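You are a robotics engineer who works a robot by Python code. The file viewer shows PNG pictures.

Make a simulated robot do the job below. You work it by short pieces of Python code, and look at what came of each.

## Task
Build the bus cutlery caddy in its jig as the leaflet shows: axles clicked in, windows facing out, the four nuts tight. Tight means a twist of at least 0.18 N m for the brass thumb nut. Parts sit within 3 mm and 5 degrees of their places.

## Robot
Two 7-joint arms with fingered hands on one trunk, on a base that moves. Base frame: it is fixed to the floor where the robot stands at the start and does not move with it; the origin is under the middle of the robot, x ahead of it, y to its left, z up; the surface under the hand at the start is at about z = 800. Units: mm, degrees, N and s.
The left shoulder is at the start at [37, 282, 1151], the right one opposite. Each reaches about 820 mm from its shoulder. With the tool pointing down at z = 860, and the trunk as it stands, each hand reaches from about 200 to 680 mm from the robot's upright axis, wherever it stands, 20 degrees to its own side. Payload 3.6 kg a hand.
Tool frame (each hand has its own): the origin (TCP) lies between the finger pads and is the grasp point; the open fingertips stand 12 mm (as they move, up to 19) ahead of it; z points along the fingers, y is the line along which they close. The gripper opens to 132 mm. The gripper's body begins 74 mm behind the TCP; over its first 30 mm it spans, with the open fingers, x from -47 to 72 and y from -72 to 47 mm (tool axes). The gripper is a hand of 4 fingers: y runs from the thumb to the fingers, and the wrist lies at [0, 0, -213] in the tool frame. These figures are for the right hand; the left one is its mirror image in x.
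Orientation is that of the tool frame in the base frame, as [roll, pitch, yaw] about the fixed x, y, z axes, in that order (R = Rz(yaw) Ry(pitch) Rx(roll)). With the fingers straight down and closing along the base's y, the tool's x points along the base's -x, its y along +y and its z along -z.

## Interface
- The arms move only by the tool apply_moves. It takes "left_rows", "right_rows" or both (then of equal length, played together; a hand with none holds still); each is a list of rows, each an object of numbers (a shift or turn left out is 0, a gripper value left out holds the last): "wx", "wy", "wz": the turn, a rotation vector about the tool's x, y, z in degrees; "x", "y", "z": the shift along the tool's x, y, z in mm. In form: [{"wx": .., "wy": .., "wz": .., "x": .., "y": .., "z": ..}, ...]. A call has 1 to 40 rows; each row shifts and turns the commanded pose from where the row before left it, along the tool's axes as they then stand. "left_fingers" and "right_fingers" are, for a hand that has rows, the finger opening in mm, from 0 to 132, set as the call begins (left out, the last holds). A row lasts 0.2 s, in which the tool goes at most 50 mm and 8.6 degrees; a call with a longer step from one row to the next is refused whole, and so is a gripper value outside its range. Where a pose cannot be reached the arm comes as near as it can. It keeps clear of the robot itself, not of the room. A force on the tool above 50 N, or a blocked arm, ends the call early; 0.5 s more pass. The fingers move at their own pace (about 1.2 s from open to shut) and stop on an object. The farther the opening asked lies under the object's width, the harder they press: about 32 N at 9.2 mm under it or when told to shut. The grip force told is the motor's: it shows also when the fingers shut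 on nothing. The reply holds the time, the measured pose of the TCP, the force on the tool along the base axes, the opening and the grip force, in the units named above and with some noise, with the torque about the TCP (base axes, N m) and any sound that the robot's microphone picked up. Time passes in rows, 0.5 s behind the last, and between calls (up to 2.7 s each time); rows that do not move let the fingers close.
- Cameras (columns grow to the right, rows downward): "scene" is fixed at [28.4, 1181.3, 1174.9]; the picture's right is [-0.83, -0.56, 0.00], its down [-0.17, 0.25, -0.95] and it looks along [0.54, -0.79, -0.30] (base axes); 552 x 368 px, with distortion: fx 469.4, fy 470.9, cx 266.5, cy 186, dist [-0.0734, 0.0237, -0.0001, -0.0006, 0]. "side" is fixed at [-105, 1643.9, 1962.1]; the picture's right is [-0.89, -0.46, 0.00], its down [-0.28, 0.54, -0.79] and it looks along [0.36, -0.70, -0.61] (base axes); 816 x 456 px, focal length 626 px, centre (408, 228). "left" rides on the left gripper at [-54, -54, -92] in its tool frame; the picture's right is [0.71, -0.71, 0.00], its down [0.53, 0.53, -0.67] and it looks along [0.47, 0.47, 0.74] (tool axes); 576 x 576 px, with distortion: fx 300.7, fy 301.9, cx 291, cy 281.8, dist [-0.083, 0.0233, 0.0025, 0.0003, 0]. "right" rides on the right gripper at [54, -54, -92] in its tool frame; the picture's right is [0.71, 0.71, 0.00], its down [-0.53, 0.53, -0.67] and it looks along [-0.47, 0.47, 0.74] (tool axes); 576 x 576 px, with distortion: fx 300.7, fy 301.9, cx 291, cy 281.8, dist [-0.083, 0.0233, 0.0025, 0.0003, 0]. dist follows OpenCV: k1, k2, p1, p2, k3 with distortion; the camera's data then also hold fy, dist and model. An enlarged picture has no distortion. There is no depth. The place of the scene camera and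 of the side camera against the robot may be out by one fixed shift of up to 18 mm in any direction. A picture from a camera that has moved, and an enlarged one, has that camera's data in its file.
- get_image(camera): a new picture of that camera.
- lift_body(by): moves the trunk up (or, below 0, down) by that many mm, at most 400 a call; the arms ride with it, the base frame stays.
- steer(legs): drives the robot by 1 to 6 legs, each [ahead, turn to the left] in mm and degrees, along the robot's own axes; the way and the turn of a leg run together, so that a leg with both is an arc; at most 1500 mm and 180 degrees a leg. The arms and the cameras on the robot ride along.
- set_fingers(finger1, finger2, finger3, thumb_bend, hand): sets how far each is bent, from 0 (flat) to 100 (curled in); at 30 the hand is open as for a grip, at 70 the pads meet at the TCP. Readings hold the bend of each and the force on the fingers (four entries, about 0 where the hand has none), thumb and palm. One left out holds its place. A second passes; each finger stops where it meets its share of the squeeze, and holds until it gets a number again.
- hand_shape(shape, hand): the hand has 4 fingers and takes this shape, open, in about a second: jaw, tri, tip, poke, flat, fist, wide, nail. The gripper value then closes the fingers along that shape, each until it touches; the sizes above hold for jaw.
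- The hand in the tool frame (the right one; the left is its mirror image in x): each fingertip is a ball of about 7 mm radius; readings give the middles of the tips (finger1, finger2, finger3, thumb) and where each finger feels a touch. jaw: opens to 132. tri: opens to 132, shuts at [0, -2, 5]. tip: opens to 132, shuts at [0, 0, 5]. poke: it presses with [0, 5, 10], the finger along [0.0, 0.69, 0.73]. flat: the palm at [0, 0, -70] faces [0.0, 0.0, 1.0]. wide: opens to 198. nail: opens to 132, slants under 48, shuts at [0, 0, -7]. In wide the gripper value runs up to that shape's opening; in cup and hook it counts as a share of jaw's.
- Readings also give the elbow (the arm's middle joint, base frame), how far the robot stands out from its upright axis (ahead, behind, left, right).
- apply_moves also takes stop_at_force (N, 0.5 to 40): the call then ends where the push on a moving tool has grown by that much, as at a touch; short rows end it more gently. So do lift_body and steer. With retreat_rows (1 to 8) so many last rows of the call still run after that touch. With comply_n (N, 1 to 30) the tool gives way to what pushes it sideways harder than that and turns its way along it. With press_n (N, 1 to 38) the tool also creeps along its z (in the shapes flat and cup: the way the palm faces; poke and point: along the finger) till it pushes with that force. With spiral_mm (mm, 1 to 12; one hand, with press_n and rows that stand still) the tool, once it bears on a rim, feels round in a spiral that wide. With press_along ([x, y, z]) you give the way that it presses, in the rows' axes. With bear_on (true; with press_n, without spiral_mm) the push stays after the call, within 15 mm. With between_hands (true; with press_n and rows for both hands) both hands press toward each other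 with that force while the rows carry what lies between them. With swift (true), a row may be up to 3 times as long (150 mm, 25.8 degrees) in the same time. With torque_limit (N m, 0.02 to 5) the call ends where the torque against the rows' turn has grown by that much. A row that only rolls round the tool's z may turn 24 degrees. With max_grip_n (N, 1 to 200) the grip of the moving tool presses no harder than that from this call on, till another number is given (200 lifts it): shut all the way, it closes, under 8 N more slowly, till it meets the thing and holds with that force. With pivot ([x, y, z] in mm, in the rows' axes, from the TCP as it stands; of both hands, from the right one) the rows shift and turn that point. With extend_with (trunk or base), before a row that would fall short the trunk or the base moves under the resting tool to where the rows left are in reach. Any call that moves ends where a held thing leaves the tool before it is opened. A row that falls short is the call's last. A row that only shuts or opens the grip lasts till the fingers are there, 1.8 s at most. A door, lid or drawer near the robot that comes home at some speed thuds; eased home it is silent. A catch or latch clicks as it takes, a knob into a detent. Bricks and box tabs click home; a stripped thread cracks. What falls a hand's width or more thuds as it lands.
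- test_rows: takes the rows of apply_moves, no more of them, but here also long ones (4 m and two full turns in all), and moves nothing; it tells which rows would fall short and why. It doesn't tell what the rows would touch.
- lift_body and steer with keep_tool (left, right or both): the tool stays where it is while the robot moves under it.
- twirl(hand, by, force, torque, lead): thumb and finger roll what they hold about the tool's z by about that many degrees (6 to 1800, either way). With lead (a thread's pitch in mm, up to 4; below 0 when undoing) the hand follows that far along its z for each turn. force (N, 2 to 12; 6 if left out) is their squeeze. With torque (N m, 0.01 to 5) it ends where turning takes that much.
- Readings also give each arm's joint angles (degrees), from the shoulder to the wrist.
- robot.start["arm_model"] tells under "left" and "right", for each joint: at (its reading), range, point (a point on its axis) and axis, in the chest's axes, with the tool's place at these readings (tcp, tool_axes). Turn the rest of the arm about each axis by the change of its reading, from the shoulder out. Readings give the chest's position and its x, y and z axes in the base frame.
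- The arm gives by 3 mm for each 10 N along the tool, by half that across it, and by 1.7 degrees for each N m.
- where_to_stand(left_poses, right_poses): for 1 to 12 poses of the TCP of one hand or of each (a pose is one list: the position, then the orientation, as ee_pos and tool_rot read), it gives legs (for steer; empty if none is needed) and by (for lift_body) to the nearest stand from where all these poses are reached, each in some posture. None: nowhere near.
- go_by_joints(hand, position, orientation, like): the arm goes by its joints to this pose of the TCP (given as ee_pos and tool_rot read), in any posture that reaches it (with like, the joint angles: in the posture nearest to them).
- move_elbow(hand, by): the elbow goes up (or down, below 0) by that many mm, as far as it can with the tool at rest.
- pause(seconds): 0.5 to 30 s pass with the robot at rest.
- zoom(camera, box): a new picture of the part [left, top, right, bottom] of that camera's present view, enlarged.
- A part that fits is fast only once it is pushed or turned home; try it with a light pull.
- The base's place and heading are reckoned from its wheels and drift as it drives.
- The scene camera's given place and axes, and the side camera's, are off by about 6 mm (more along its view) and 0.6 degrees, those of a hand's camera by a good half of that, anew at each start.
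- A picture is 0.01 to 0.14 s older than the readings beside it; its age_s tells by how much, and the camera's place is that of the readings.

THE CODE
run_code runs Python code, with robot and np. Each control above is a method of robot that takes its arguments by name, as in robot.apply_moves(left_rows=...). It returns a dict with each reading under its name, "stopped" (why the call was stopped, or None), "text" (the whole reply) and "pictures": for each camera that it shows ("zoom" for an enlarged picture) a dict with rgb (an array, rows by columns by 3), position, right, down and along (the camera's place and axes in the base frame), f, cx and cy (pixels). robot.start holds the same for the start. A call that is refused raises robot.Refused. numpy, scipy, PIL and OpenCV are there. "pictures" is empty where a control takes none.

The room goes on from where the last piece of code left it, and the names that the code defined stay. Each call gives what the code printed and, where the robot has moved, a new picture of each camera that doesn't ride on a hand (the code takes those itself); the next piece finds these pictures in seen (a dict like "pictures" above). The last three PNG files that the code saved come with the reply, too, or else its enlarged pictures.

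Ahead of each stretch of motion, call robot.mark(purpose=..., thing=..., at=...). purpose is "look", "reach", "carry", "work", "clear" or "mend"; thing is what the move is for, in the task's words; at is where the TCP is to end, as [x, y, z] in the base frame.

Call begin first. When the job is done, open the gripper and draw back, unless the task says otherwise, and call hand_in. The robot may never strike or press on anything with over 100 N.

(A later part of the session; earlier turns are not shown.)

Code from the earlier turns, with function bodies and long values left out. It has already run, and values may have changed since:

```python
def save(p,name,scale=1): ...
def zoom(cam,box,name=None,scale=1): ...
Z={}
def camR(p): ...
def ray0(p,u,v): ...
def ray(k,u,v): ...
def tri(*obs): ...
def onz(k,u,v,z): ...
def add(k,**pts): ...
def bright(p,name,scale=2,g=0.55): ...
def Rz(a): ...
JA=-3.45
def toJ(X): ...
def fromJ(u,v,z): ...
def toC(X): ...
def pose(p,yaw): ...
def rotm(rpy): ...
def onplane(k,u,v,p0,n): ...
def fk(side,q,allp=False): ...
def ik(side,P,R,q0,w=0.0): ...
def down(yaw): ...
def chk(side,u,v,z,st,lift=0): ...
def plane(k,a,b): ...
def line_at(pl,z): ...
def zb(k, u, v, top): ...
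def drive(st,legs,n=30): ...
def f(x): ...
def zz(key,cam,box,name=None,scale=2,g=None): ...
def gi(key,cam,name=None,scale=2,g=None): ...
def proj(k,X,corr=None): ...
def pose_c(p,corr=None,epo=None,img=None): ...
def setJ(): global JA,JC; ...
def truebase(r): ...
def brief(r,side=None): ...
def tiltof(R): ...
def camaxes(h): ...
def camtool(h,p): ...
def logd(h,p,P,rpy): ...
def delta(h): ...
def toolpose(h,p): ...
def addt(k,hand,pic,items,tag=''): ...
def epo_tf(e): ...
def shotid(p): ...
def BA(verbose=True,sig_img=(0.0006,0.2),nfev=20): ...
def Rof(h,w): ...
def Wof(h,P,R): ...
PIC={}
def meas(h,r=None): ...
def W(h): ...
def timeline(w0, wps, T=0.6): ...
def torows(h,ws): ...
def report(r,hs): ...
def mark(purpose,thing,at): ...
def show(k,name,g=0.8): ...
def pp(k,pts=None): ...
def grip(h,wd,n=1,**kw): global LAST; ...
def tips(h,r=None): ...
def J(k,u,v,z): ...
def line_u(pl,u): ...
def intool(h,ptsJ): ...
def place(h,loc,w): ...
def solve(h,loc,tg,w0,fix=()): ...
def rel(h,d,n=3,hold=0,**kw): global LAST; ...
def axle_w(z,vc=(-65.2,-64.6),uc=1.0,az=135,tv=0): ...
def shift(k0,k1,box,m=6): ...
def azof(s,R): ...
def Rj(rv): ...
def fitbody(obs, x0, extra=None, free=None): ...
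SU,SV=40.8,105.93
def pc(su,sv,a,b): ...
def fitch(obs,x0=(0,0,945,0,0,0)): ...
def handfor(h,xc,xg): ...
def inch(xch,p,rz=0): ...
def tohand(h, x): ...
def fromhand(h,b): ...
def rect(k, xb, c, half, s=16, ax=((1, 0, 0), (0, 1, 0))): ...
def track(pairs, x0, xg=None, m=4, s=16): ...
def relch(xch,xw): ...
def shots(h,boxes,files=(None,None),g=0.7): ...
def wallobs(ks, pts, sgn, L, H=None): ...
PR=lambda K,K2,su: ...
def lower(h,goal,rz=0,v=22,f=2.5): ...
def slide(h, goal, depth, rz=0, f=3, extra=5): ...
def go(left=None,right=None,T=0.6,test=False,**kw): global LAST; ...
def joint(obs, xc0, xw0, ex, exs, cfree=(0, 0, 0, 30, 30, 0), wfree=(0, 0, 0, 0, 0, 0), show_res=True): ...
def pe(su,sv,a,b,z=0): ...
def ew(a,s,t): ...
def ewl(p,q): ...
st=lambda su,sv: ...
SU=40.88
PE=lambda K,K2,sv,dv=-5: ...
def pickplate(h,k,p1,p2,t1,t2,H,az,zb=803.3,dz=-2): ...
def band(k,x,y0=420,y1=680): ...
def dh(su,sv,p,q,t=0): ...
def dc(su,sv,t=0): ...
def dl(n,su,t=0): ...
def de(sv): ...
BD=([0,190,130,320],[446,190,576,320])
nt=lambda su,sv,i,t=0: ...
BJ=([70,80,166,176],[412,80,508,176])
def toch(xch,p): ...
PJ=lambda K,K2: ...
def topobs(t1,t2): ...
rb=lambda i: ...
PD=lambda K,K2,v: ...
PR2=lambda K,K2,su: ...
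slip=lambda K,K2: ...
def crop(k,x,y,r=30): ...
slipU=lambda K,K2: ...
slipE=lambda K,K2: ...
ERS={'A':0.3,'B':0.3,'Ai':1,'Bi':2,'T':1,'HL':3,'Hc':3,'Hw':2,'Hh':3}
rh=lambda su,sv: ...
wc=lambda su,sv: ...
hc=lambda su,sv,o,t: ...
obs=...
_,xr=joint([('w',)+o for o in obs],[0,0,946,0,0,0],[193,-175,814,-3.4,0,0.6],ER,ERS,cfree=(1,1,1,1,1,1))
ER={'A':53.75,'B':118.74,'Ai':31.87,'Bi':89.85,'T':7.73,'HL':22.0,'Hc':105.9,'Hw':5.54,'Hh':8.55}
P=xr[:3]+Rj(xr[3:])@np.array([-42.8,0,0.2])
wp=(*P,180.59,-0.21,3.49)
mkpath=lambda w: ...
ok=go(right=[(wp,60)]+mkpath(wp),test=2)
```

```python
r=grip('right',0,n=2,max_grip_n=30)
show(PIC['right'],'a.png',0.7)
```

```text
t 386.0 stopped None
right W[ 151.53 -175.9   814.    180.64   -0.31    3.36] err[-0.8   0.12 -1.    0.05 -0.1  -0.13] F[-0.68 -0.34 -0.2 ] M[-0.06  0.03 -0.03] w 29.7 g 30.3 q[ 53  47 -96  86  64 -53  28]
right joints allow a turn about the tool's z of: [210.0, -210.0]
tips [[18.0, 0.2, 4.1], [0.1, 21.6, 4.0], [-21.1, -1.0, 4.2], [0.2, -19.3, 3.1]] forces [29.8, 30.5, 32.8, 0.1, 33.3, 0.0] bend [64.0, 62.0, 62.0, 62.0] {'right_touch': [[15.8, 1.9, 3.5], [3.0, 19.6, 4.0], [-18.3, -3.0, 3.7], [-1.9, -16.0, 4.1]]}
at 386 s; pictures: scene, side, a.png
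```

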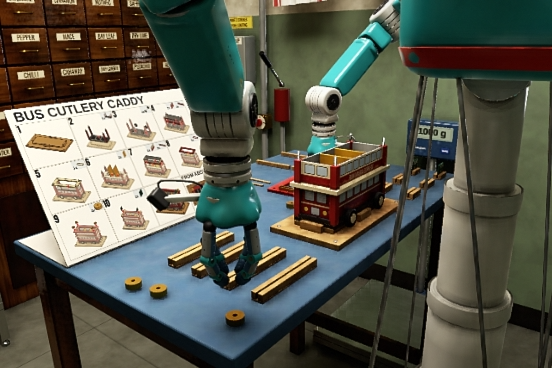

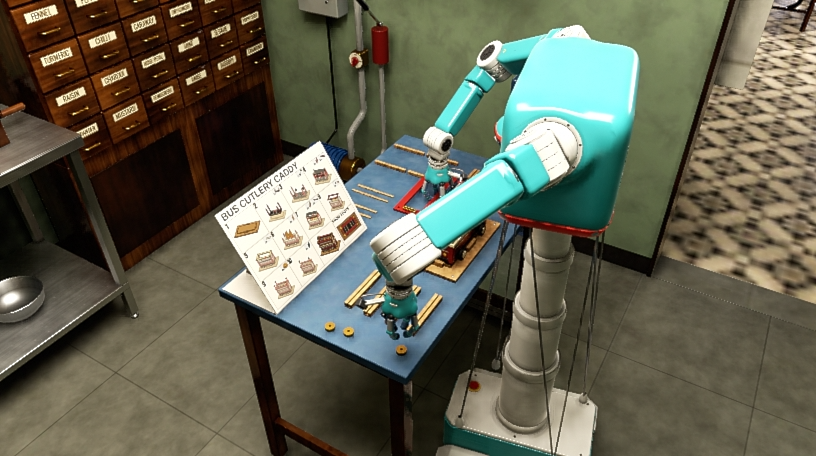

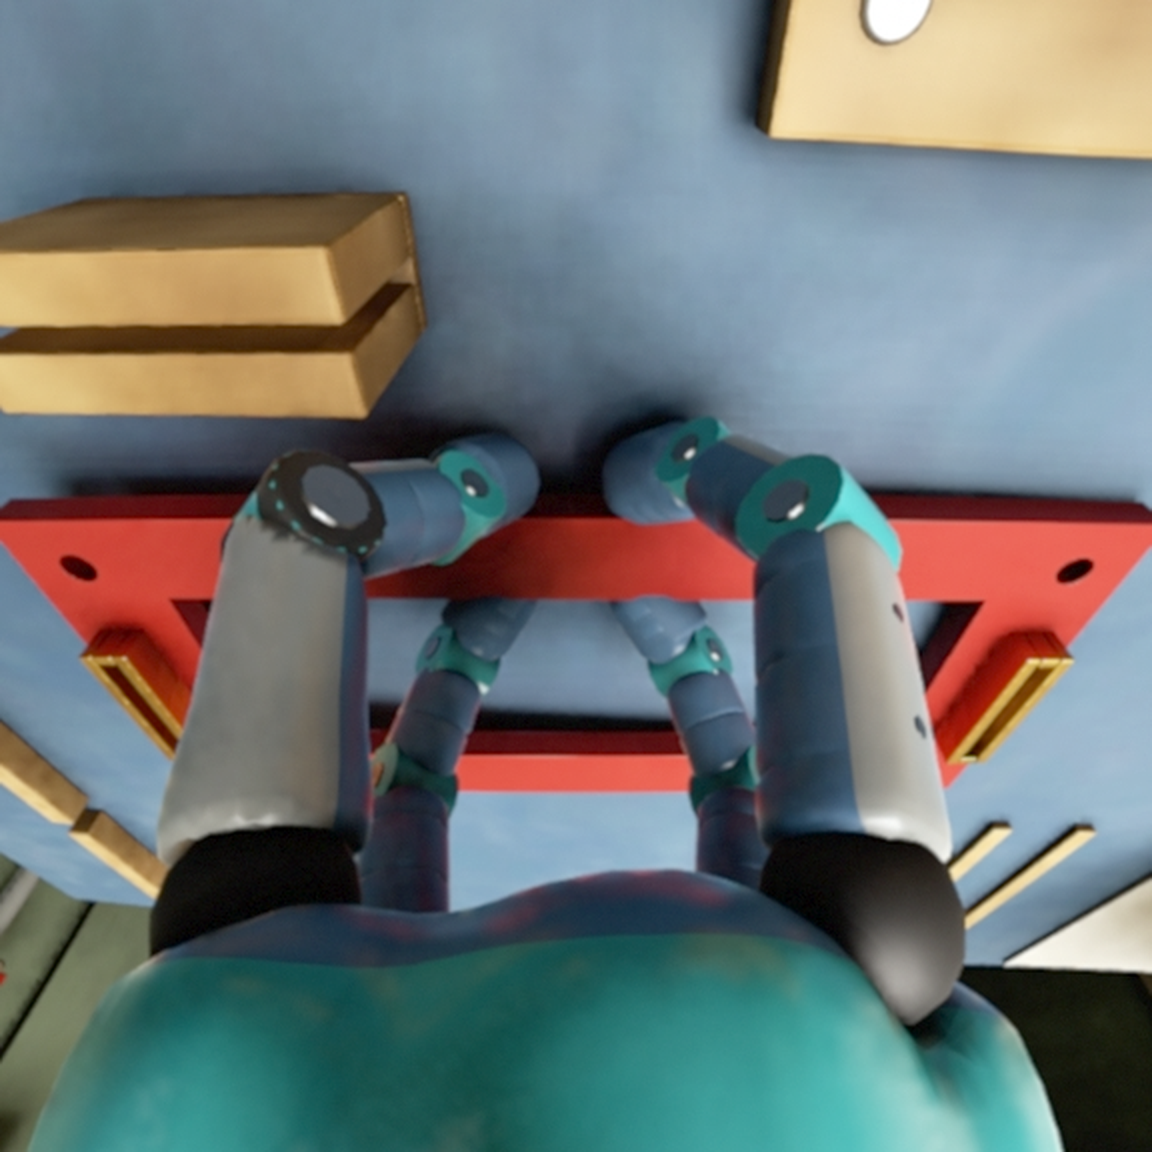

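```python
mark('carry','red roof',(-42.5,-1,954))
w=W('right')
r=go(right=[((w[0],w[1],845,w[3],-0.5,2),50),((148,-173,950,180.5,-1.4,0),150)])
tips('right',r)
K=shots('right',BD,('a.png','b.png')); zz('rc','right',[200,240,376,416],'c.png',2,0.7)
```

```text
t 388.5 stopped None
right W[ 148.46 -172.25  953.25  180.16   -1.32    0.32] err[ 0.46  0.75  3.25 -0.34  0.08  0.32] F[-0.31  0.08 -2.2 ] M[-0.02  0.04 -0.01] w 30.0 g 30.4 q[ 64  63 -93 110  70 -61  33]
right joints allow a turn about the tool's z of: [180.0, -210.0]
tips [[18.0, 0.2, 4.1], [0.1, 21.6, 4.0], [-21.1, -1.0, 4.2], [0.1, -17.9, 4.5]] forces [30.6, 31.3, 33.6, 0.0, 34.0, 0.0] bend [64.0, 62.0, 62.0, 62.0] {'right_touch': [[15.6, 1.9, 3.1], [2.2, 20.5, 3.4], [-18.7, -2.0, 4.4], [-2.1, -16.6, 4.2]]}
at 389 s; pictures: scene, side, a.png, b.png, c.png
```

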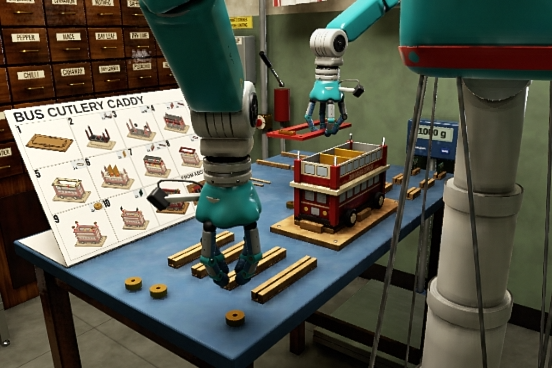

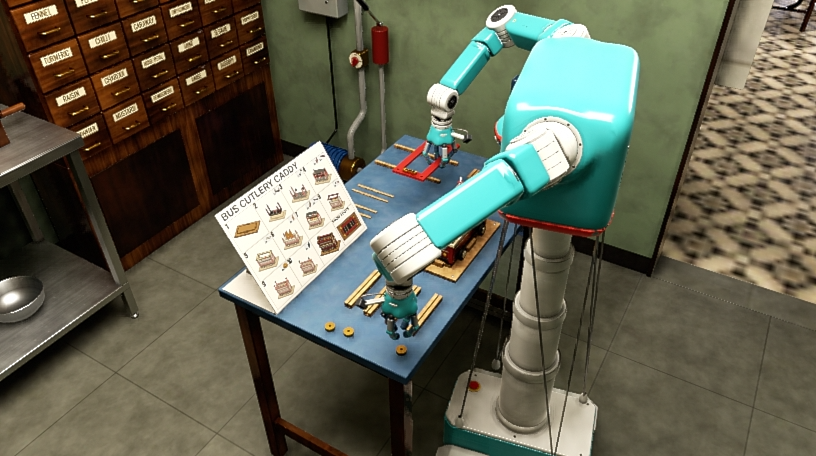

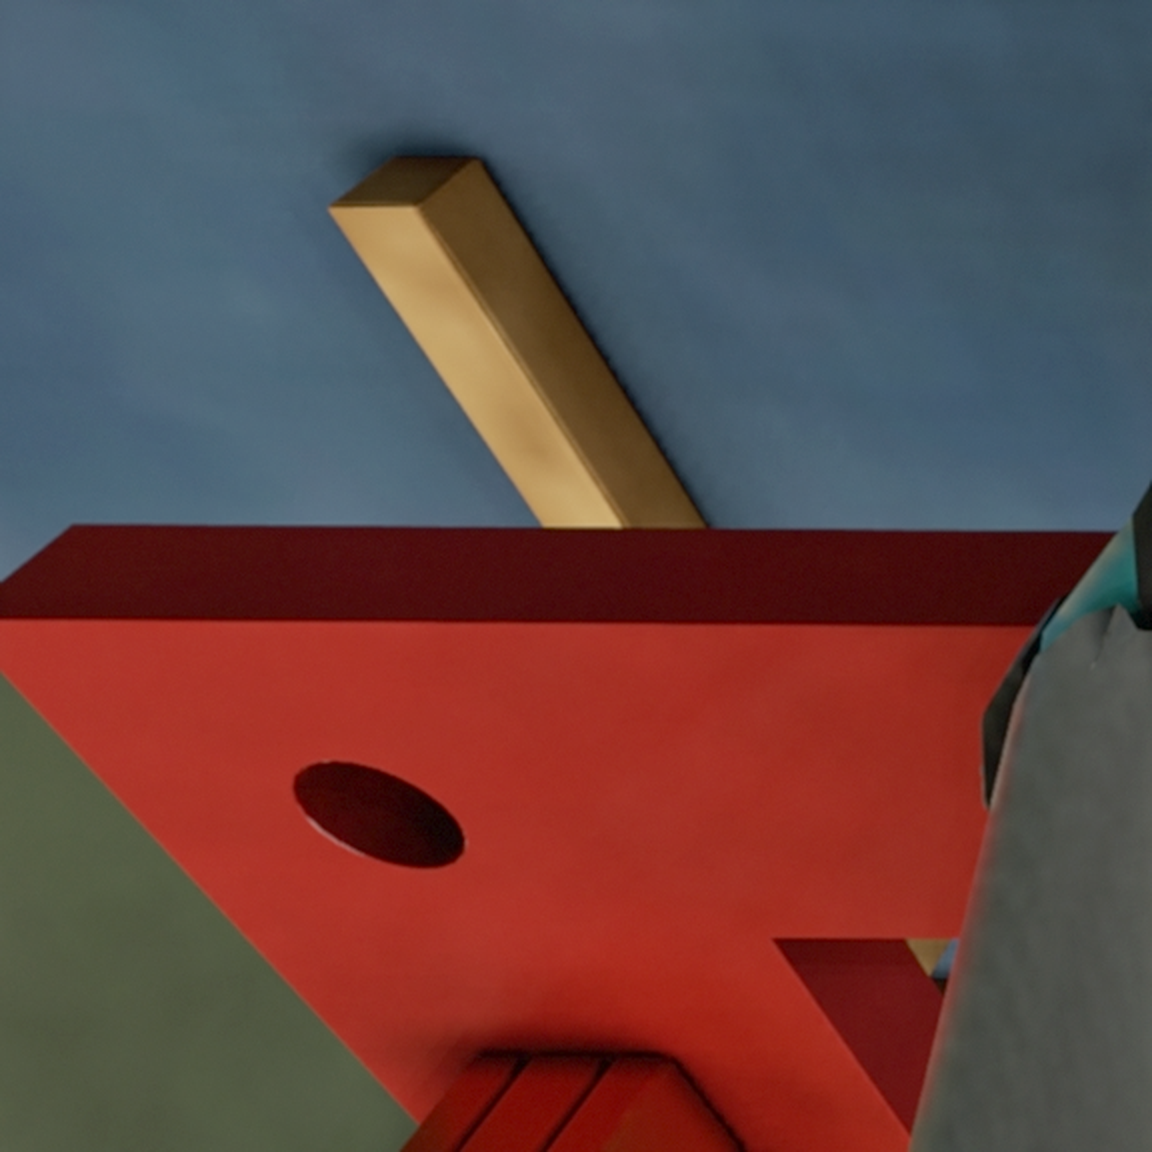

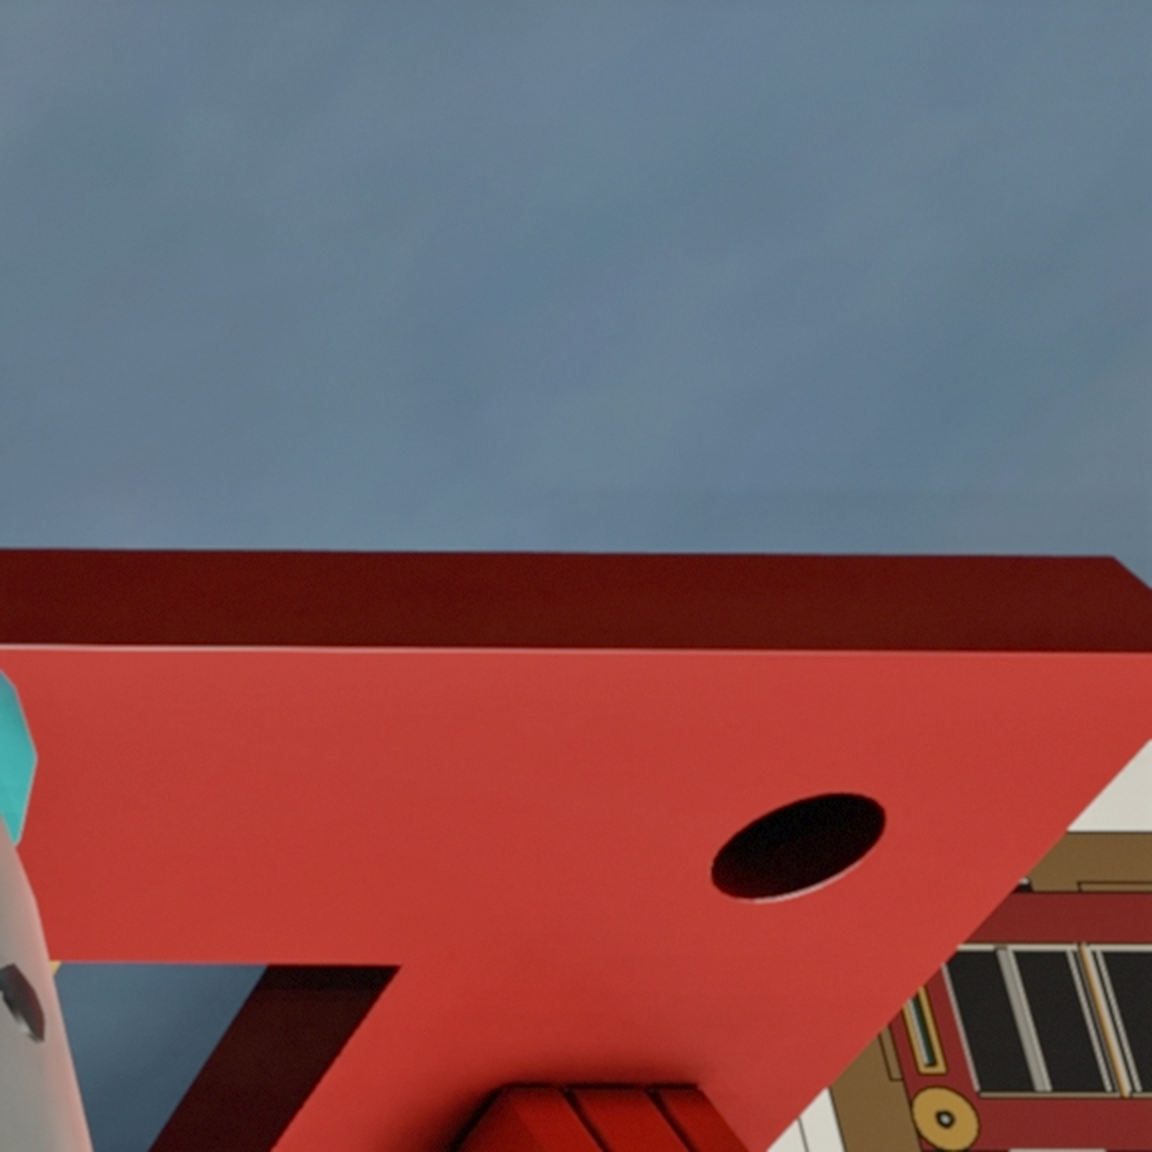

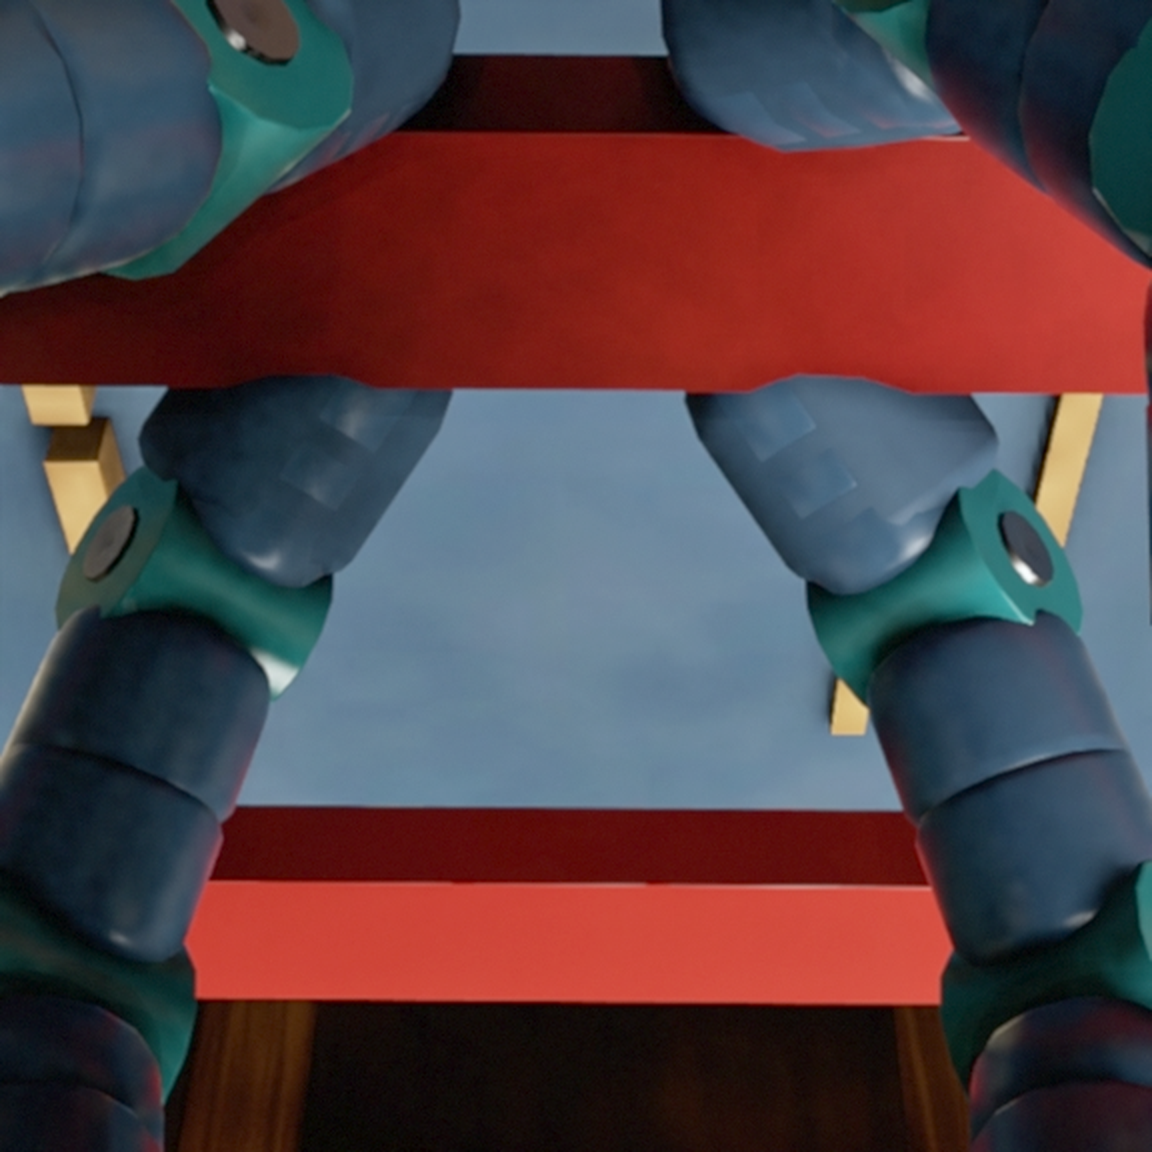

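```python
a,b=K
def robs(a,b,c): return [('w',)+o for o in [(a,(72,525),dc(-1,-1,1)),(a,(379,814),rh(-1,-1)),(a,(772,938),wc(-1,-1)),(a,(200,888),de(-1)),(a,(100,618),dl('A',-1)),(a,(1000,626),dl('A',-1)),(a,(1000,532),dl('A',-1,1)),
(b,(1112,557),dc(-1,1,1)),(b,(798,847),rh(-1,1)),(b,(402,965),wc(-1,1)),(b,(960,943),de(1)),(b,(1100,653),dl('A',-1)),(b,(100,646),dl('A',-1)),(b,(100,549),dl('A',-1,1)),
(c,(560,133),dl('A',-1)),(c,(560,56),dl('A',-1,1)),(c,(560,389),dl('Ai',-1)),(c,(560,883),dl('Ai',1)),(c,(560,809),dl('Ai',1,1)),(c,(220,999),dl('A',1)),(c,(920,1004),dl('A',1)),(c,(240,880),dl('Ai',1)),(c,(900,885),dl('Ai',1))]]
ERS={k:0.05 for k in ER}
_,xr=joint(robs(a,b,'rc'),[0,0,946,0,0,0],[191,-172,953,0,0,0.3],ER,ERS,cfree=(1,1,1,1,1,1))
HB=tohand('right',xr); KR0=K
xch=np.array([0.1,-0.6,946.2,0,0,0.3])
wt=handfor('right',xr,inch(xch,[0,0,7.73+18.1+9])); print(wt.round(2),W('right'))
```

```text
chassis [  0.   0. 946.   0.   0.   0.] part [ 192.9  -170.96  954.06    0.07   -0.02   -0.31] {'A': np.float64(53.73), 'B': np.float64(118.74), 'Ai': np.float64(31.86), 'Bi': np.float64(89.88), 'T': np.float64(7.66), 'HL': np.float64(22.0), 'Hc': np.float64(105.9), 'Hw': np.float64(5.54), 'Hh': np.float64(8.55)} off []
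rel [ 192.9  -170.96    8.06    0.07   -0.02   -0.31] sd [0.04 0.08 0.04 0.05 0.04 0.04]
[[0, -1], [0, 1], [0, 0], [-1], [2], [0], [-2], [0, 0], [0, -1], [-1, -1], [0], [0], [0], [1], [0], [-1], [2], [1], [-1], [-1], [-1], [2], [2]]
[-44.32  -2.36 980.24 180.77  -1.3    0.38] [ 148.46 -172.25  953.25  180.16   -1.32    0.32]
at 389 s; pictures: none, as the robot has not moved
```

```python
o=tuple(wt[3:])
path=[((128,-156,992,*o),130),((55,-88,999,*o),170),((-30,-15,993,*o),150),(tuple(wt),60)]
go(right=path,test=2)
r=go(right=path)
K=shots('right',BD,('a.png','b.png')); zz('rc','right',[200,240,376,416]); zz('s','scene',[284,112,400,189],'c.png',2,0.7)
```

```text
14 rows
every row is in reach
[[ 148.5 -172.3  953.2  180.2   -1.3    0.3]
 [ 146.6 -170.7  956.8  180.2   -1.3    0.3]
 [ 141.3 -166.5  966.6  180.4   -1.3    0.3]
 [ 130.  -156.9  978.9  180.6   -1.3    0.4]
 [ 112.6 -141.4  990.   180.7   -1.3    0.4]
 [  91.1 -121.6  995.5  180.8   -1.3    0.4]
 [  67.8 -100.2  997.1  180.8   -1.3    0.4]
 [  45.   -79.8  997.5  180.8   -1.3    0.4]
 [  22.9  -60.4  996.7  180.8   -1.3    0.4]
 [   1.2  -41.8  995.2  180.8   -1.3    0.4]
 [ -17.4  -25.8  992.6  180.8   -1.3    0.4]
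 [ -31.5  -13.6  988.6  180.8   -1.3    0.4]
 [ -39.7   -6.5  984.4  180.8   -1.3    0.4]
 [ -43.1   -3.5  981.3  180.8   -1.3    0.4]
 [ -44.3   -2.4  980.2  180.8   -1.3    0.4]]
t 391.8 stopped None
right W[-44.33  -2.04 977.73 180.71  -1.52   0.09] err[-0.01  0.33 -2.51 -0.06 -0.22 -0.29] F[-0.19 -0.21 -1.3 ] M[-0.02  0.05  0.02] w 29.9 g 29.9 q[ 66  30 -93 128  58 -84  81]
right joints allow a turn about the tool's z of: [120.0, -250.0]
at 392 s; pictures: scene, side, a.png, b.png, c.png
```

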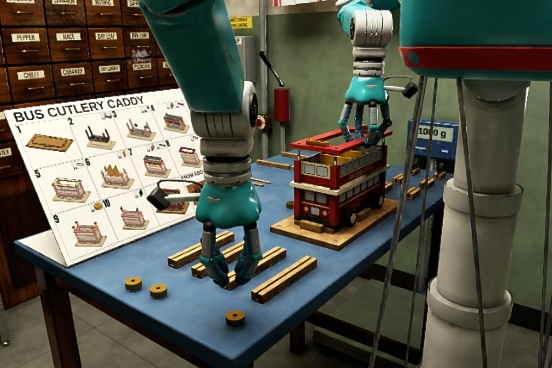

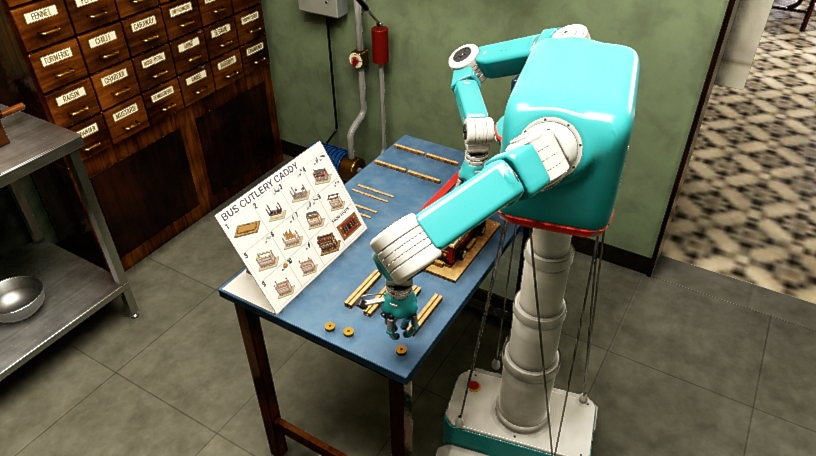

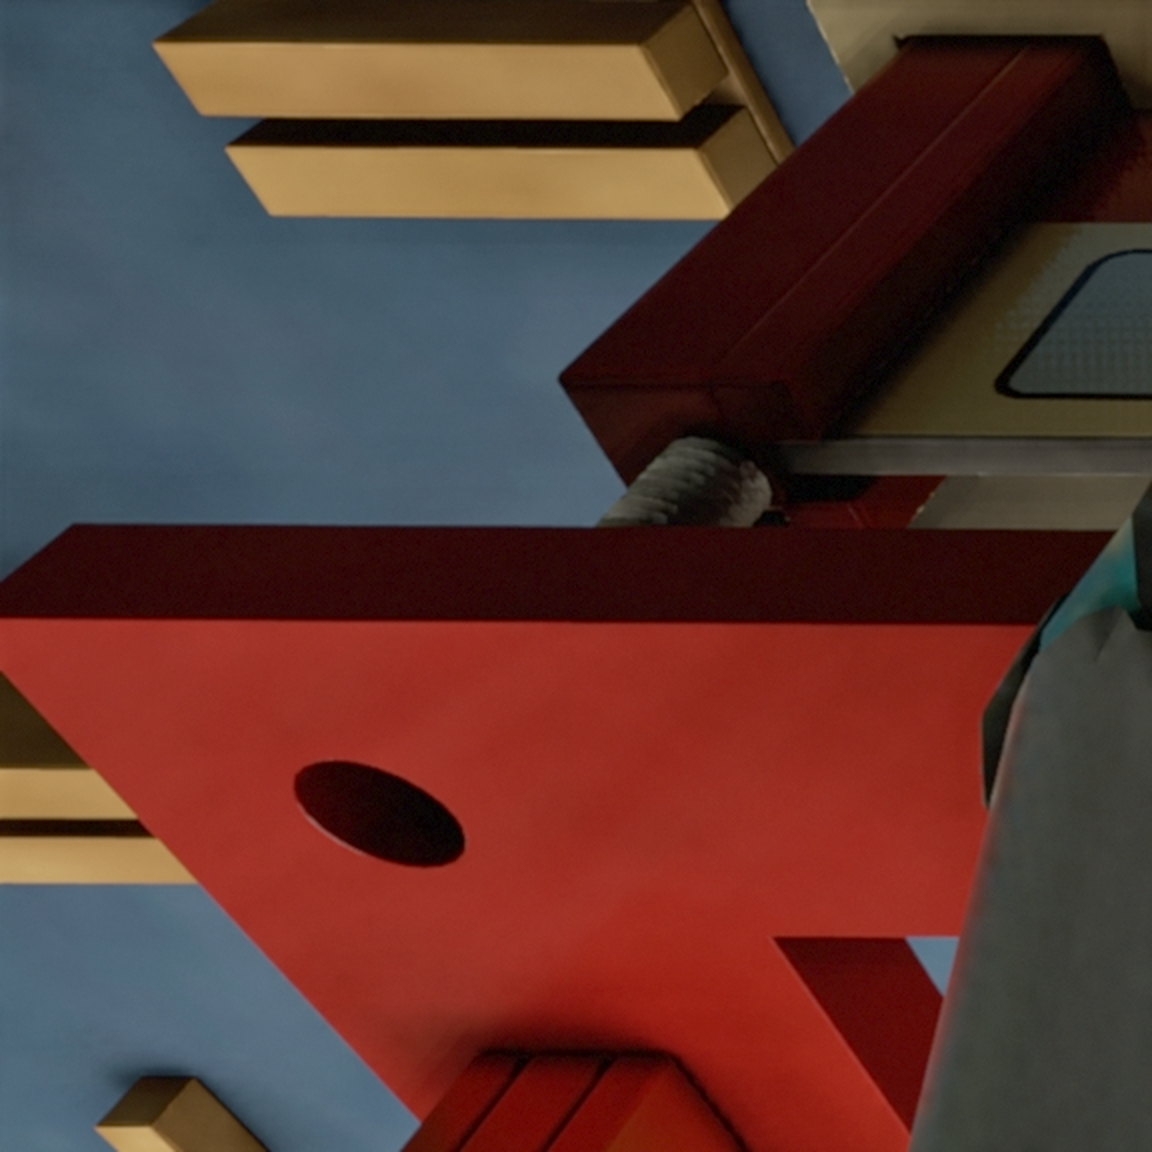

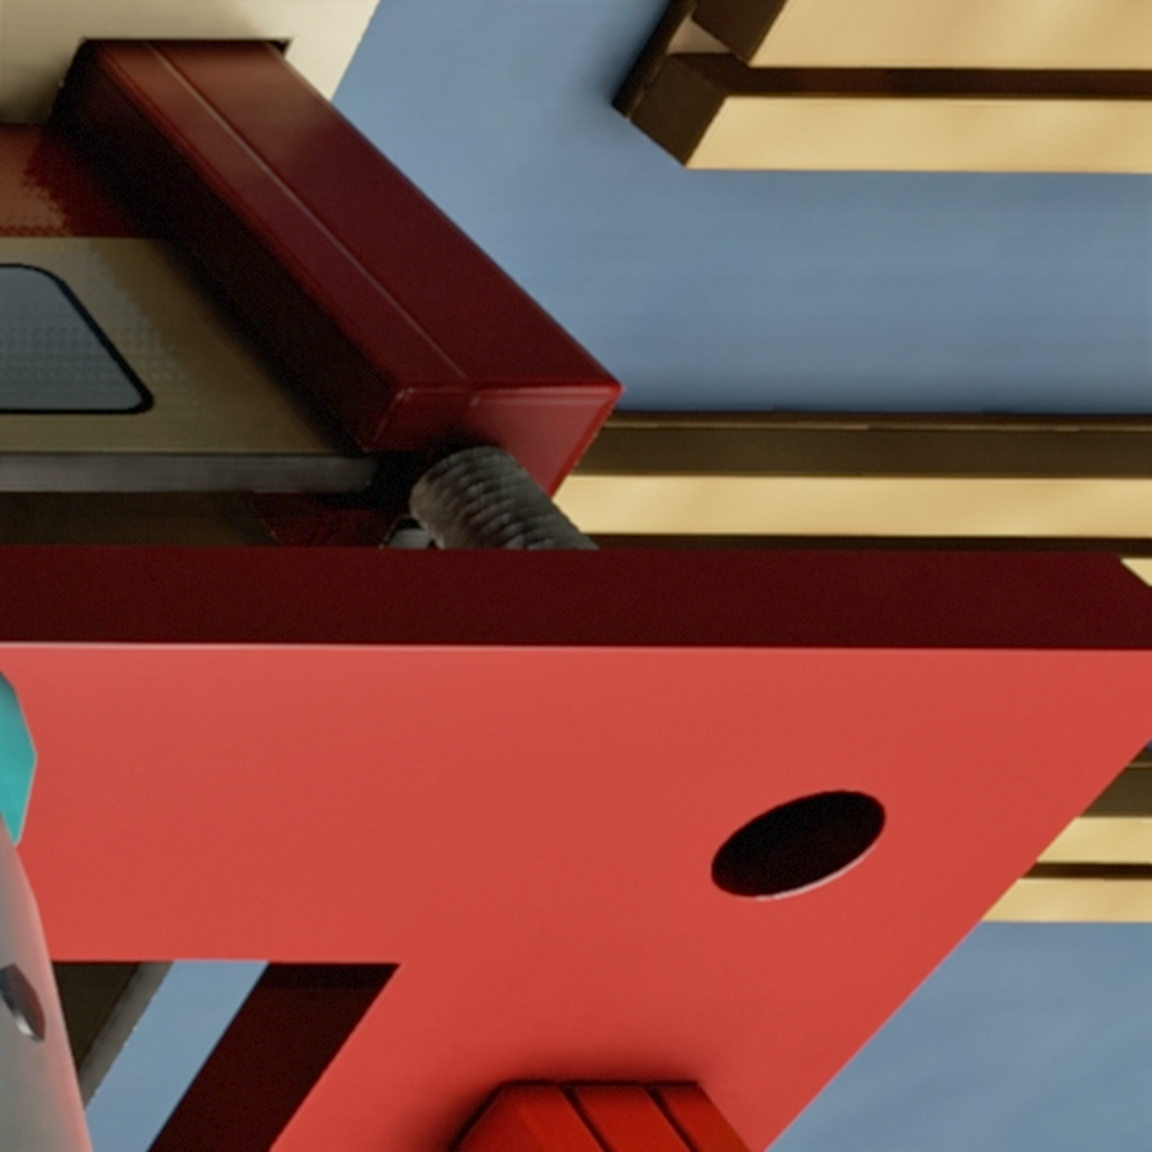

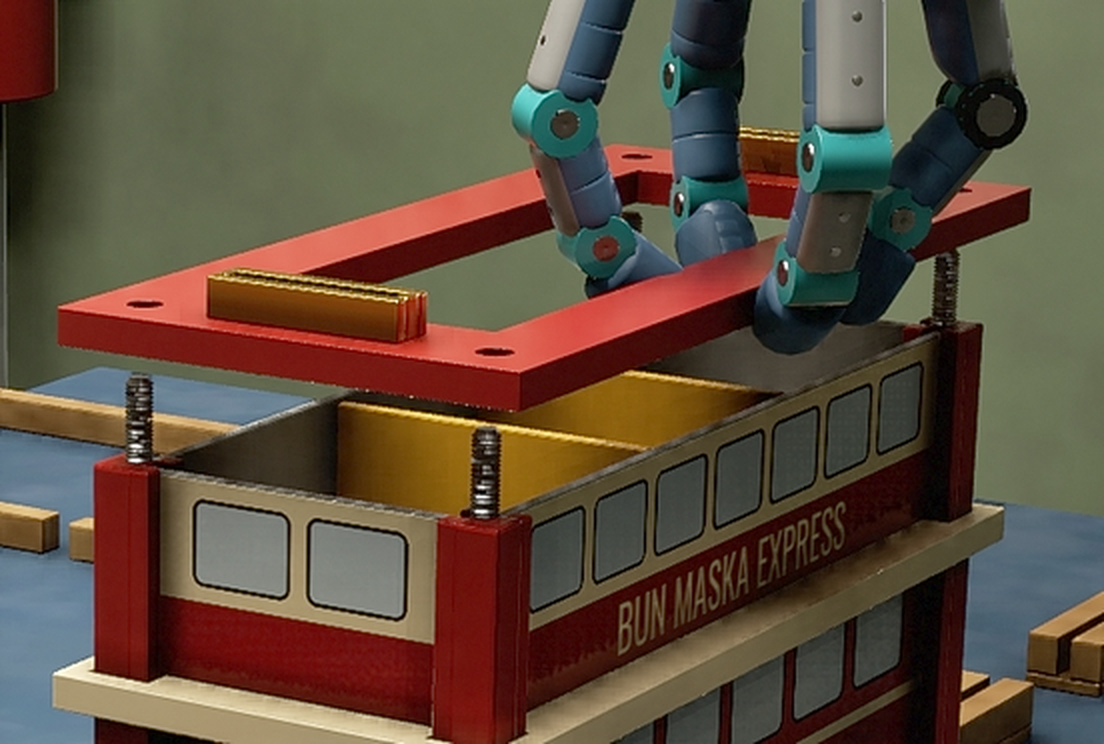

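```python
a,b=K
print(shift(KR0[0],a,(130,370,250,445)),shift(KR0[1],b,(340,385,460,460)))
def sub(obs,k,d): return [(o[0],o[1],(o[2][0]+d[0],o[2][1]+d[1]),o[3]) if o[1]==k else o for o in obs]
def roofobs(K):
    s0=shift(KR0[0],K[0],(130,370,250,445))[:2]*2; s1=shift(KR0[1],K[1],(340,385,460,460))[:2]*2
    return sub(sub(sub(robs(K[0],K[1],'rc'),K[0],s0),K[1],s1),'rc',(0,(s0[1]+s1[1])/2*0.7))
ERJ={**ER,'SU':40.88,'hs':18.13}; ERJS={k:0.05 for k in ERJ}
pl=lambda su,sv,p,q:(lambda e:[pe(su,sv,*p)(e),pe(su,sv,*q)(e)])
obs=roofobs(K)+[('c',a,(557,379),pe(-1,-1,-6.8,-6.8)),('c',a,(789,384),pe(-1,-1,-6.8,6.8)),('c',a,(629,486),pl(-1,-1,(-6.8,-6.8),(6.8,-6.8))),('c',a,(850,97),pl(-1,-1,(-6.8,-6.8,0),(-6.8,-6.8,-40))),
('c',b,(625,387),pe(-1,1,-6.8,6.8)),('c',b,(397,388),pe(-1,1,-6.8,-6.8)),('c',b,(555,494),pl(-1,1,(-6.8,6.8),(6.8,6.8))),('c',b,(332,101),pl(-1,1,(-6.8,6.8,0),(-6.8,6.8,-40)))]
obs+=[('c','s',(140,375),st(1,1)),('c','s',(487,428),st(-1,1)),('c','s',(947,253),st(-1,-1))]+[('w','s',p,m) for p,m in [((145,303),rh(1,1)),((495,352),rh(-1,1)),((637,156),rh(1,-1)),((58,307),dc(1,1)),((520,373),dc(-1,1)),((521,411),dc(-1,1,1)),((58,344),dc(1,1,1)),((1031,188),dc(-1,-1))]]
xch,xr=joint(obs,[0,-1,946,0,0,0.3],[0,0,979,0,0,0.3],ERJ,ERJS,cfree=(0,0,0,3,3,0))
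for su in(-1,1):
    for sv in(-1,1):
        p=xr[:3]+Rj(xr[3:])@np.array([su*SU,sv*SV,-7.7]); print(su,sv,(Rj(xch[3:]).T@(p-xch[:3])-[su*SU,sv*SV,18.1]).round(2))
KJ=shots('right',BJ,('a.png','b.png'))
```

```text
[ 0.12 -0.5   1.  ] [-0.25 -1.12  1.  ]
chassis [  1.3   -0.04 945.49   0.06   0.21   0.39] part [  0.07  -0.4  978.6    0.33  -0.19   0.3 ] {'A': np.float64(53.75), 'B': np.float64(118.73), 'Ai': np.float64(31.87), 'Bi': np.float64(89.88), 'T': np.float64(7.66), 'HL': np.float64(22.0), 'Hc': np.float64(105.9), 'Hw': np.float64(5.54), 'Hh': np.float64(8.55), 'SU': np.float64(40.89), 'hs': np.float64(18.13)} off [-1.92 -0.07 -0.25]
rel [-1.36 -0.31 33.1   0.27 -0.4  -0.08] sd [0.04 0.06 0.03 0.03 0.04 0.03]
[[0, -1], [0, 1], [0, -1], [-1], [2], [0], [-2], [1, 0], [0, 0], [-2, 0], [0], [0], [0], [1], [0], [-1], [2], [1], [-1], [-1], [-1], [2], [2], [2, 1], [-4, -4], [1], [3], [-1, 1], [0, -1], [-1], [0], [0, 3], [0, 0], [-2, -3], [1, 1], [0, 1], [1, -1], [1, 0], [0, 0], [-2, 1], [1, -1], [0, -1]]
-1 -1 [-1.45 -0.22  6.52]
-1 1 [-1.15 -0.22  7.52]
1 -1 [-1.46 -0.34  7.09]
1 1 [-1.15 -0.34  8.09]
at 392 s; pictures: a.png, b.png
```

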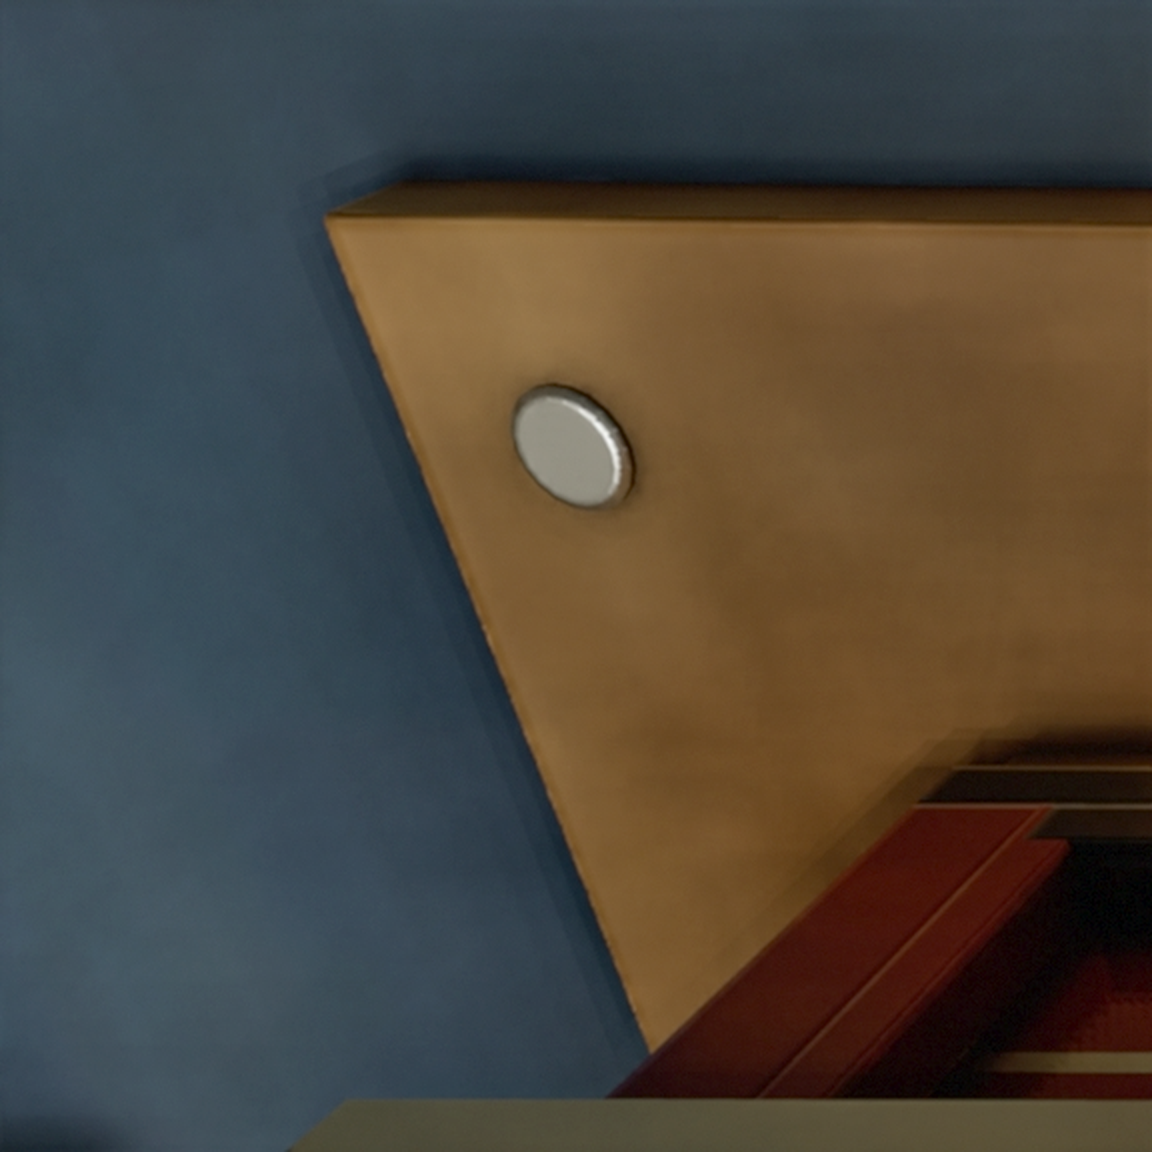

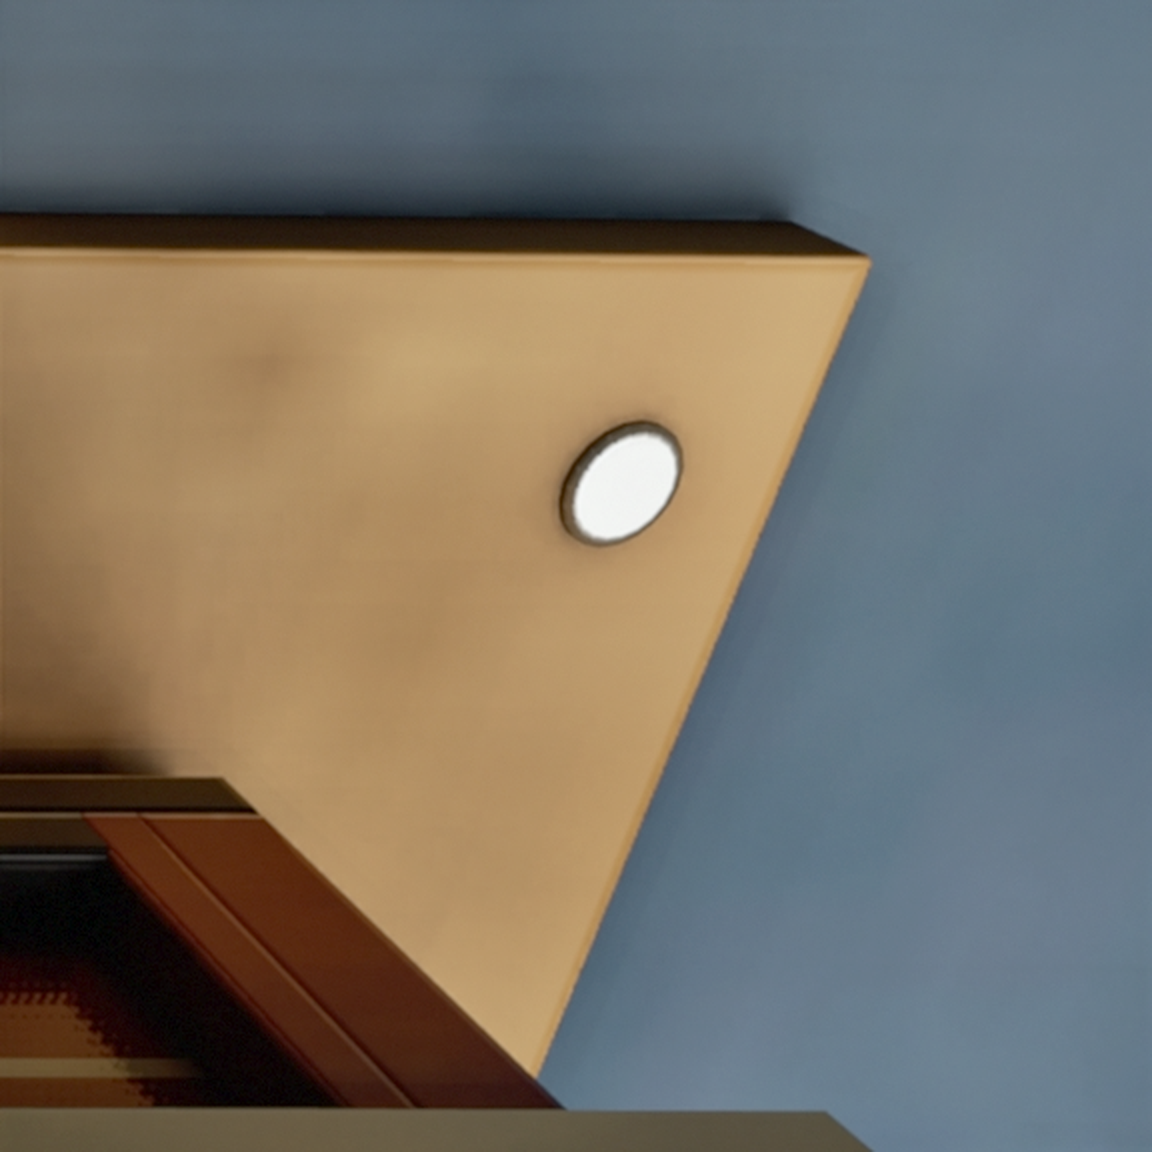

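```python
HB=tohand('right',xr); xK=xch.copy(); xch[3:5]*=0.5
wt=handfor('right',xr,inch(xch,[0,0,7.7+18.1+2.2])); print((wt-W('right')).round(2))
r=go(right=[(tuple(wt),12)],T=0.4,stop_at_force=3)
K2=shots('right',BD,('a.png','b.png')); zz('rc','right',[200,240,376,416]); zz('s','scene',[284,112,400,189],'c.png',2,0.6)
```

```text
[ 1.28  0.27 -4.87  0.09  0.29  0.3 ]
t 393.3 stopped None
right W[-44.45  -3.5  972.69 181.32  -1.06   0.47] err[-1.41 -1.74 -0.16  0.52  0.16  0.08] F[ 0.18  0.31 -2.6 ] M[-0.01  0.04  0.02] w 29.9 g 29.6 q[ 65  30 -93 127  58 -83  80]
right joints allow a turn about the tool's z of: [120.0, -250.0]
at 393 s; pictures: scene, side, a.png, b.png, c.png
```

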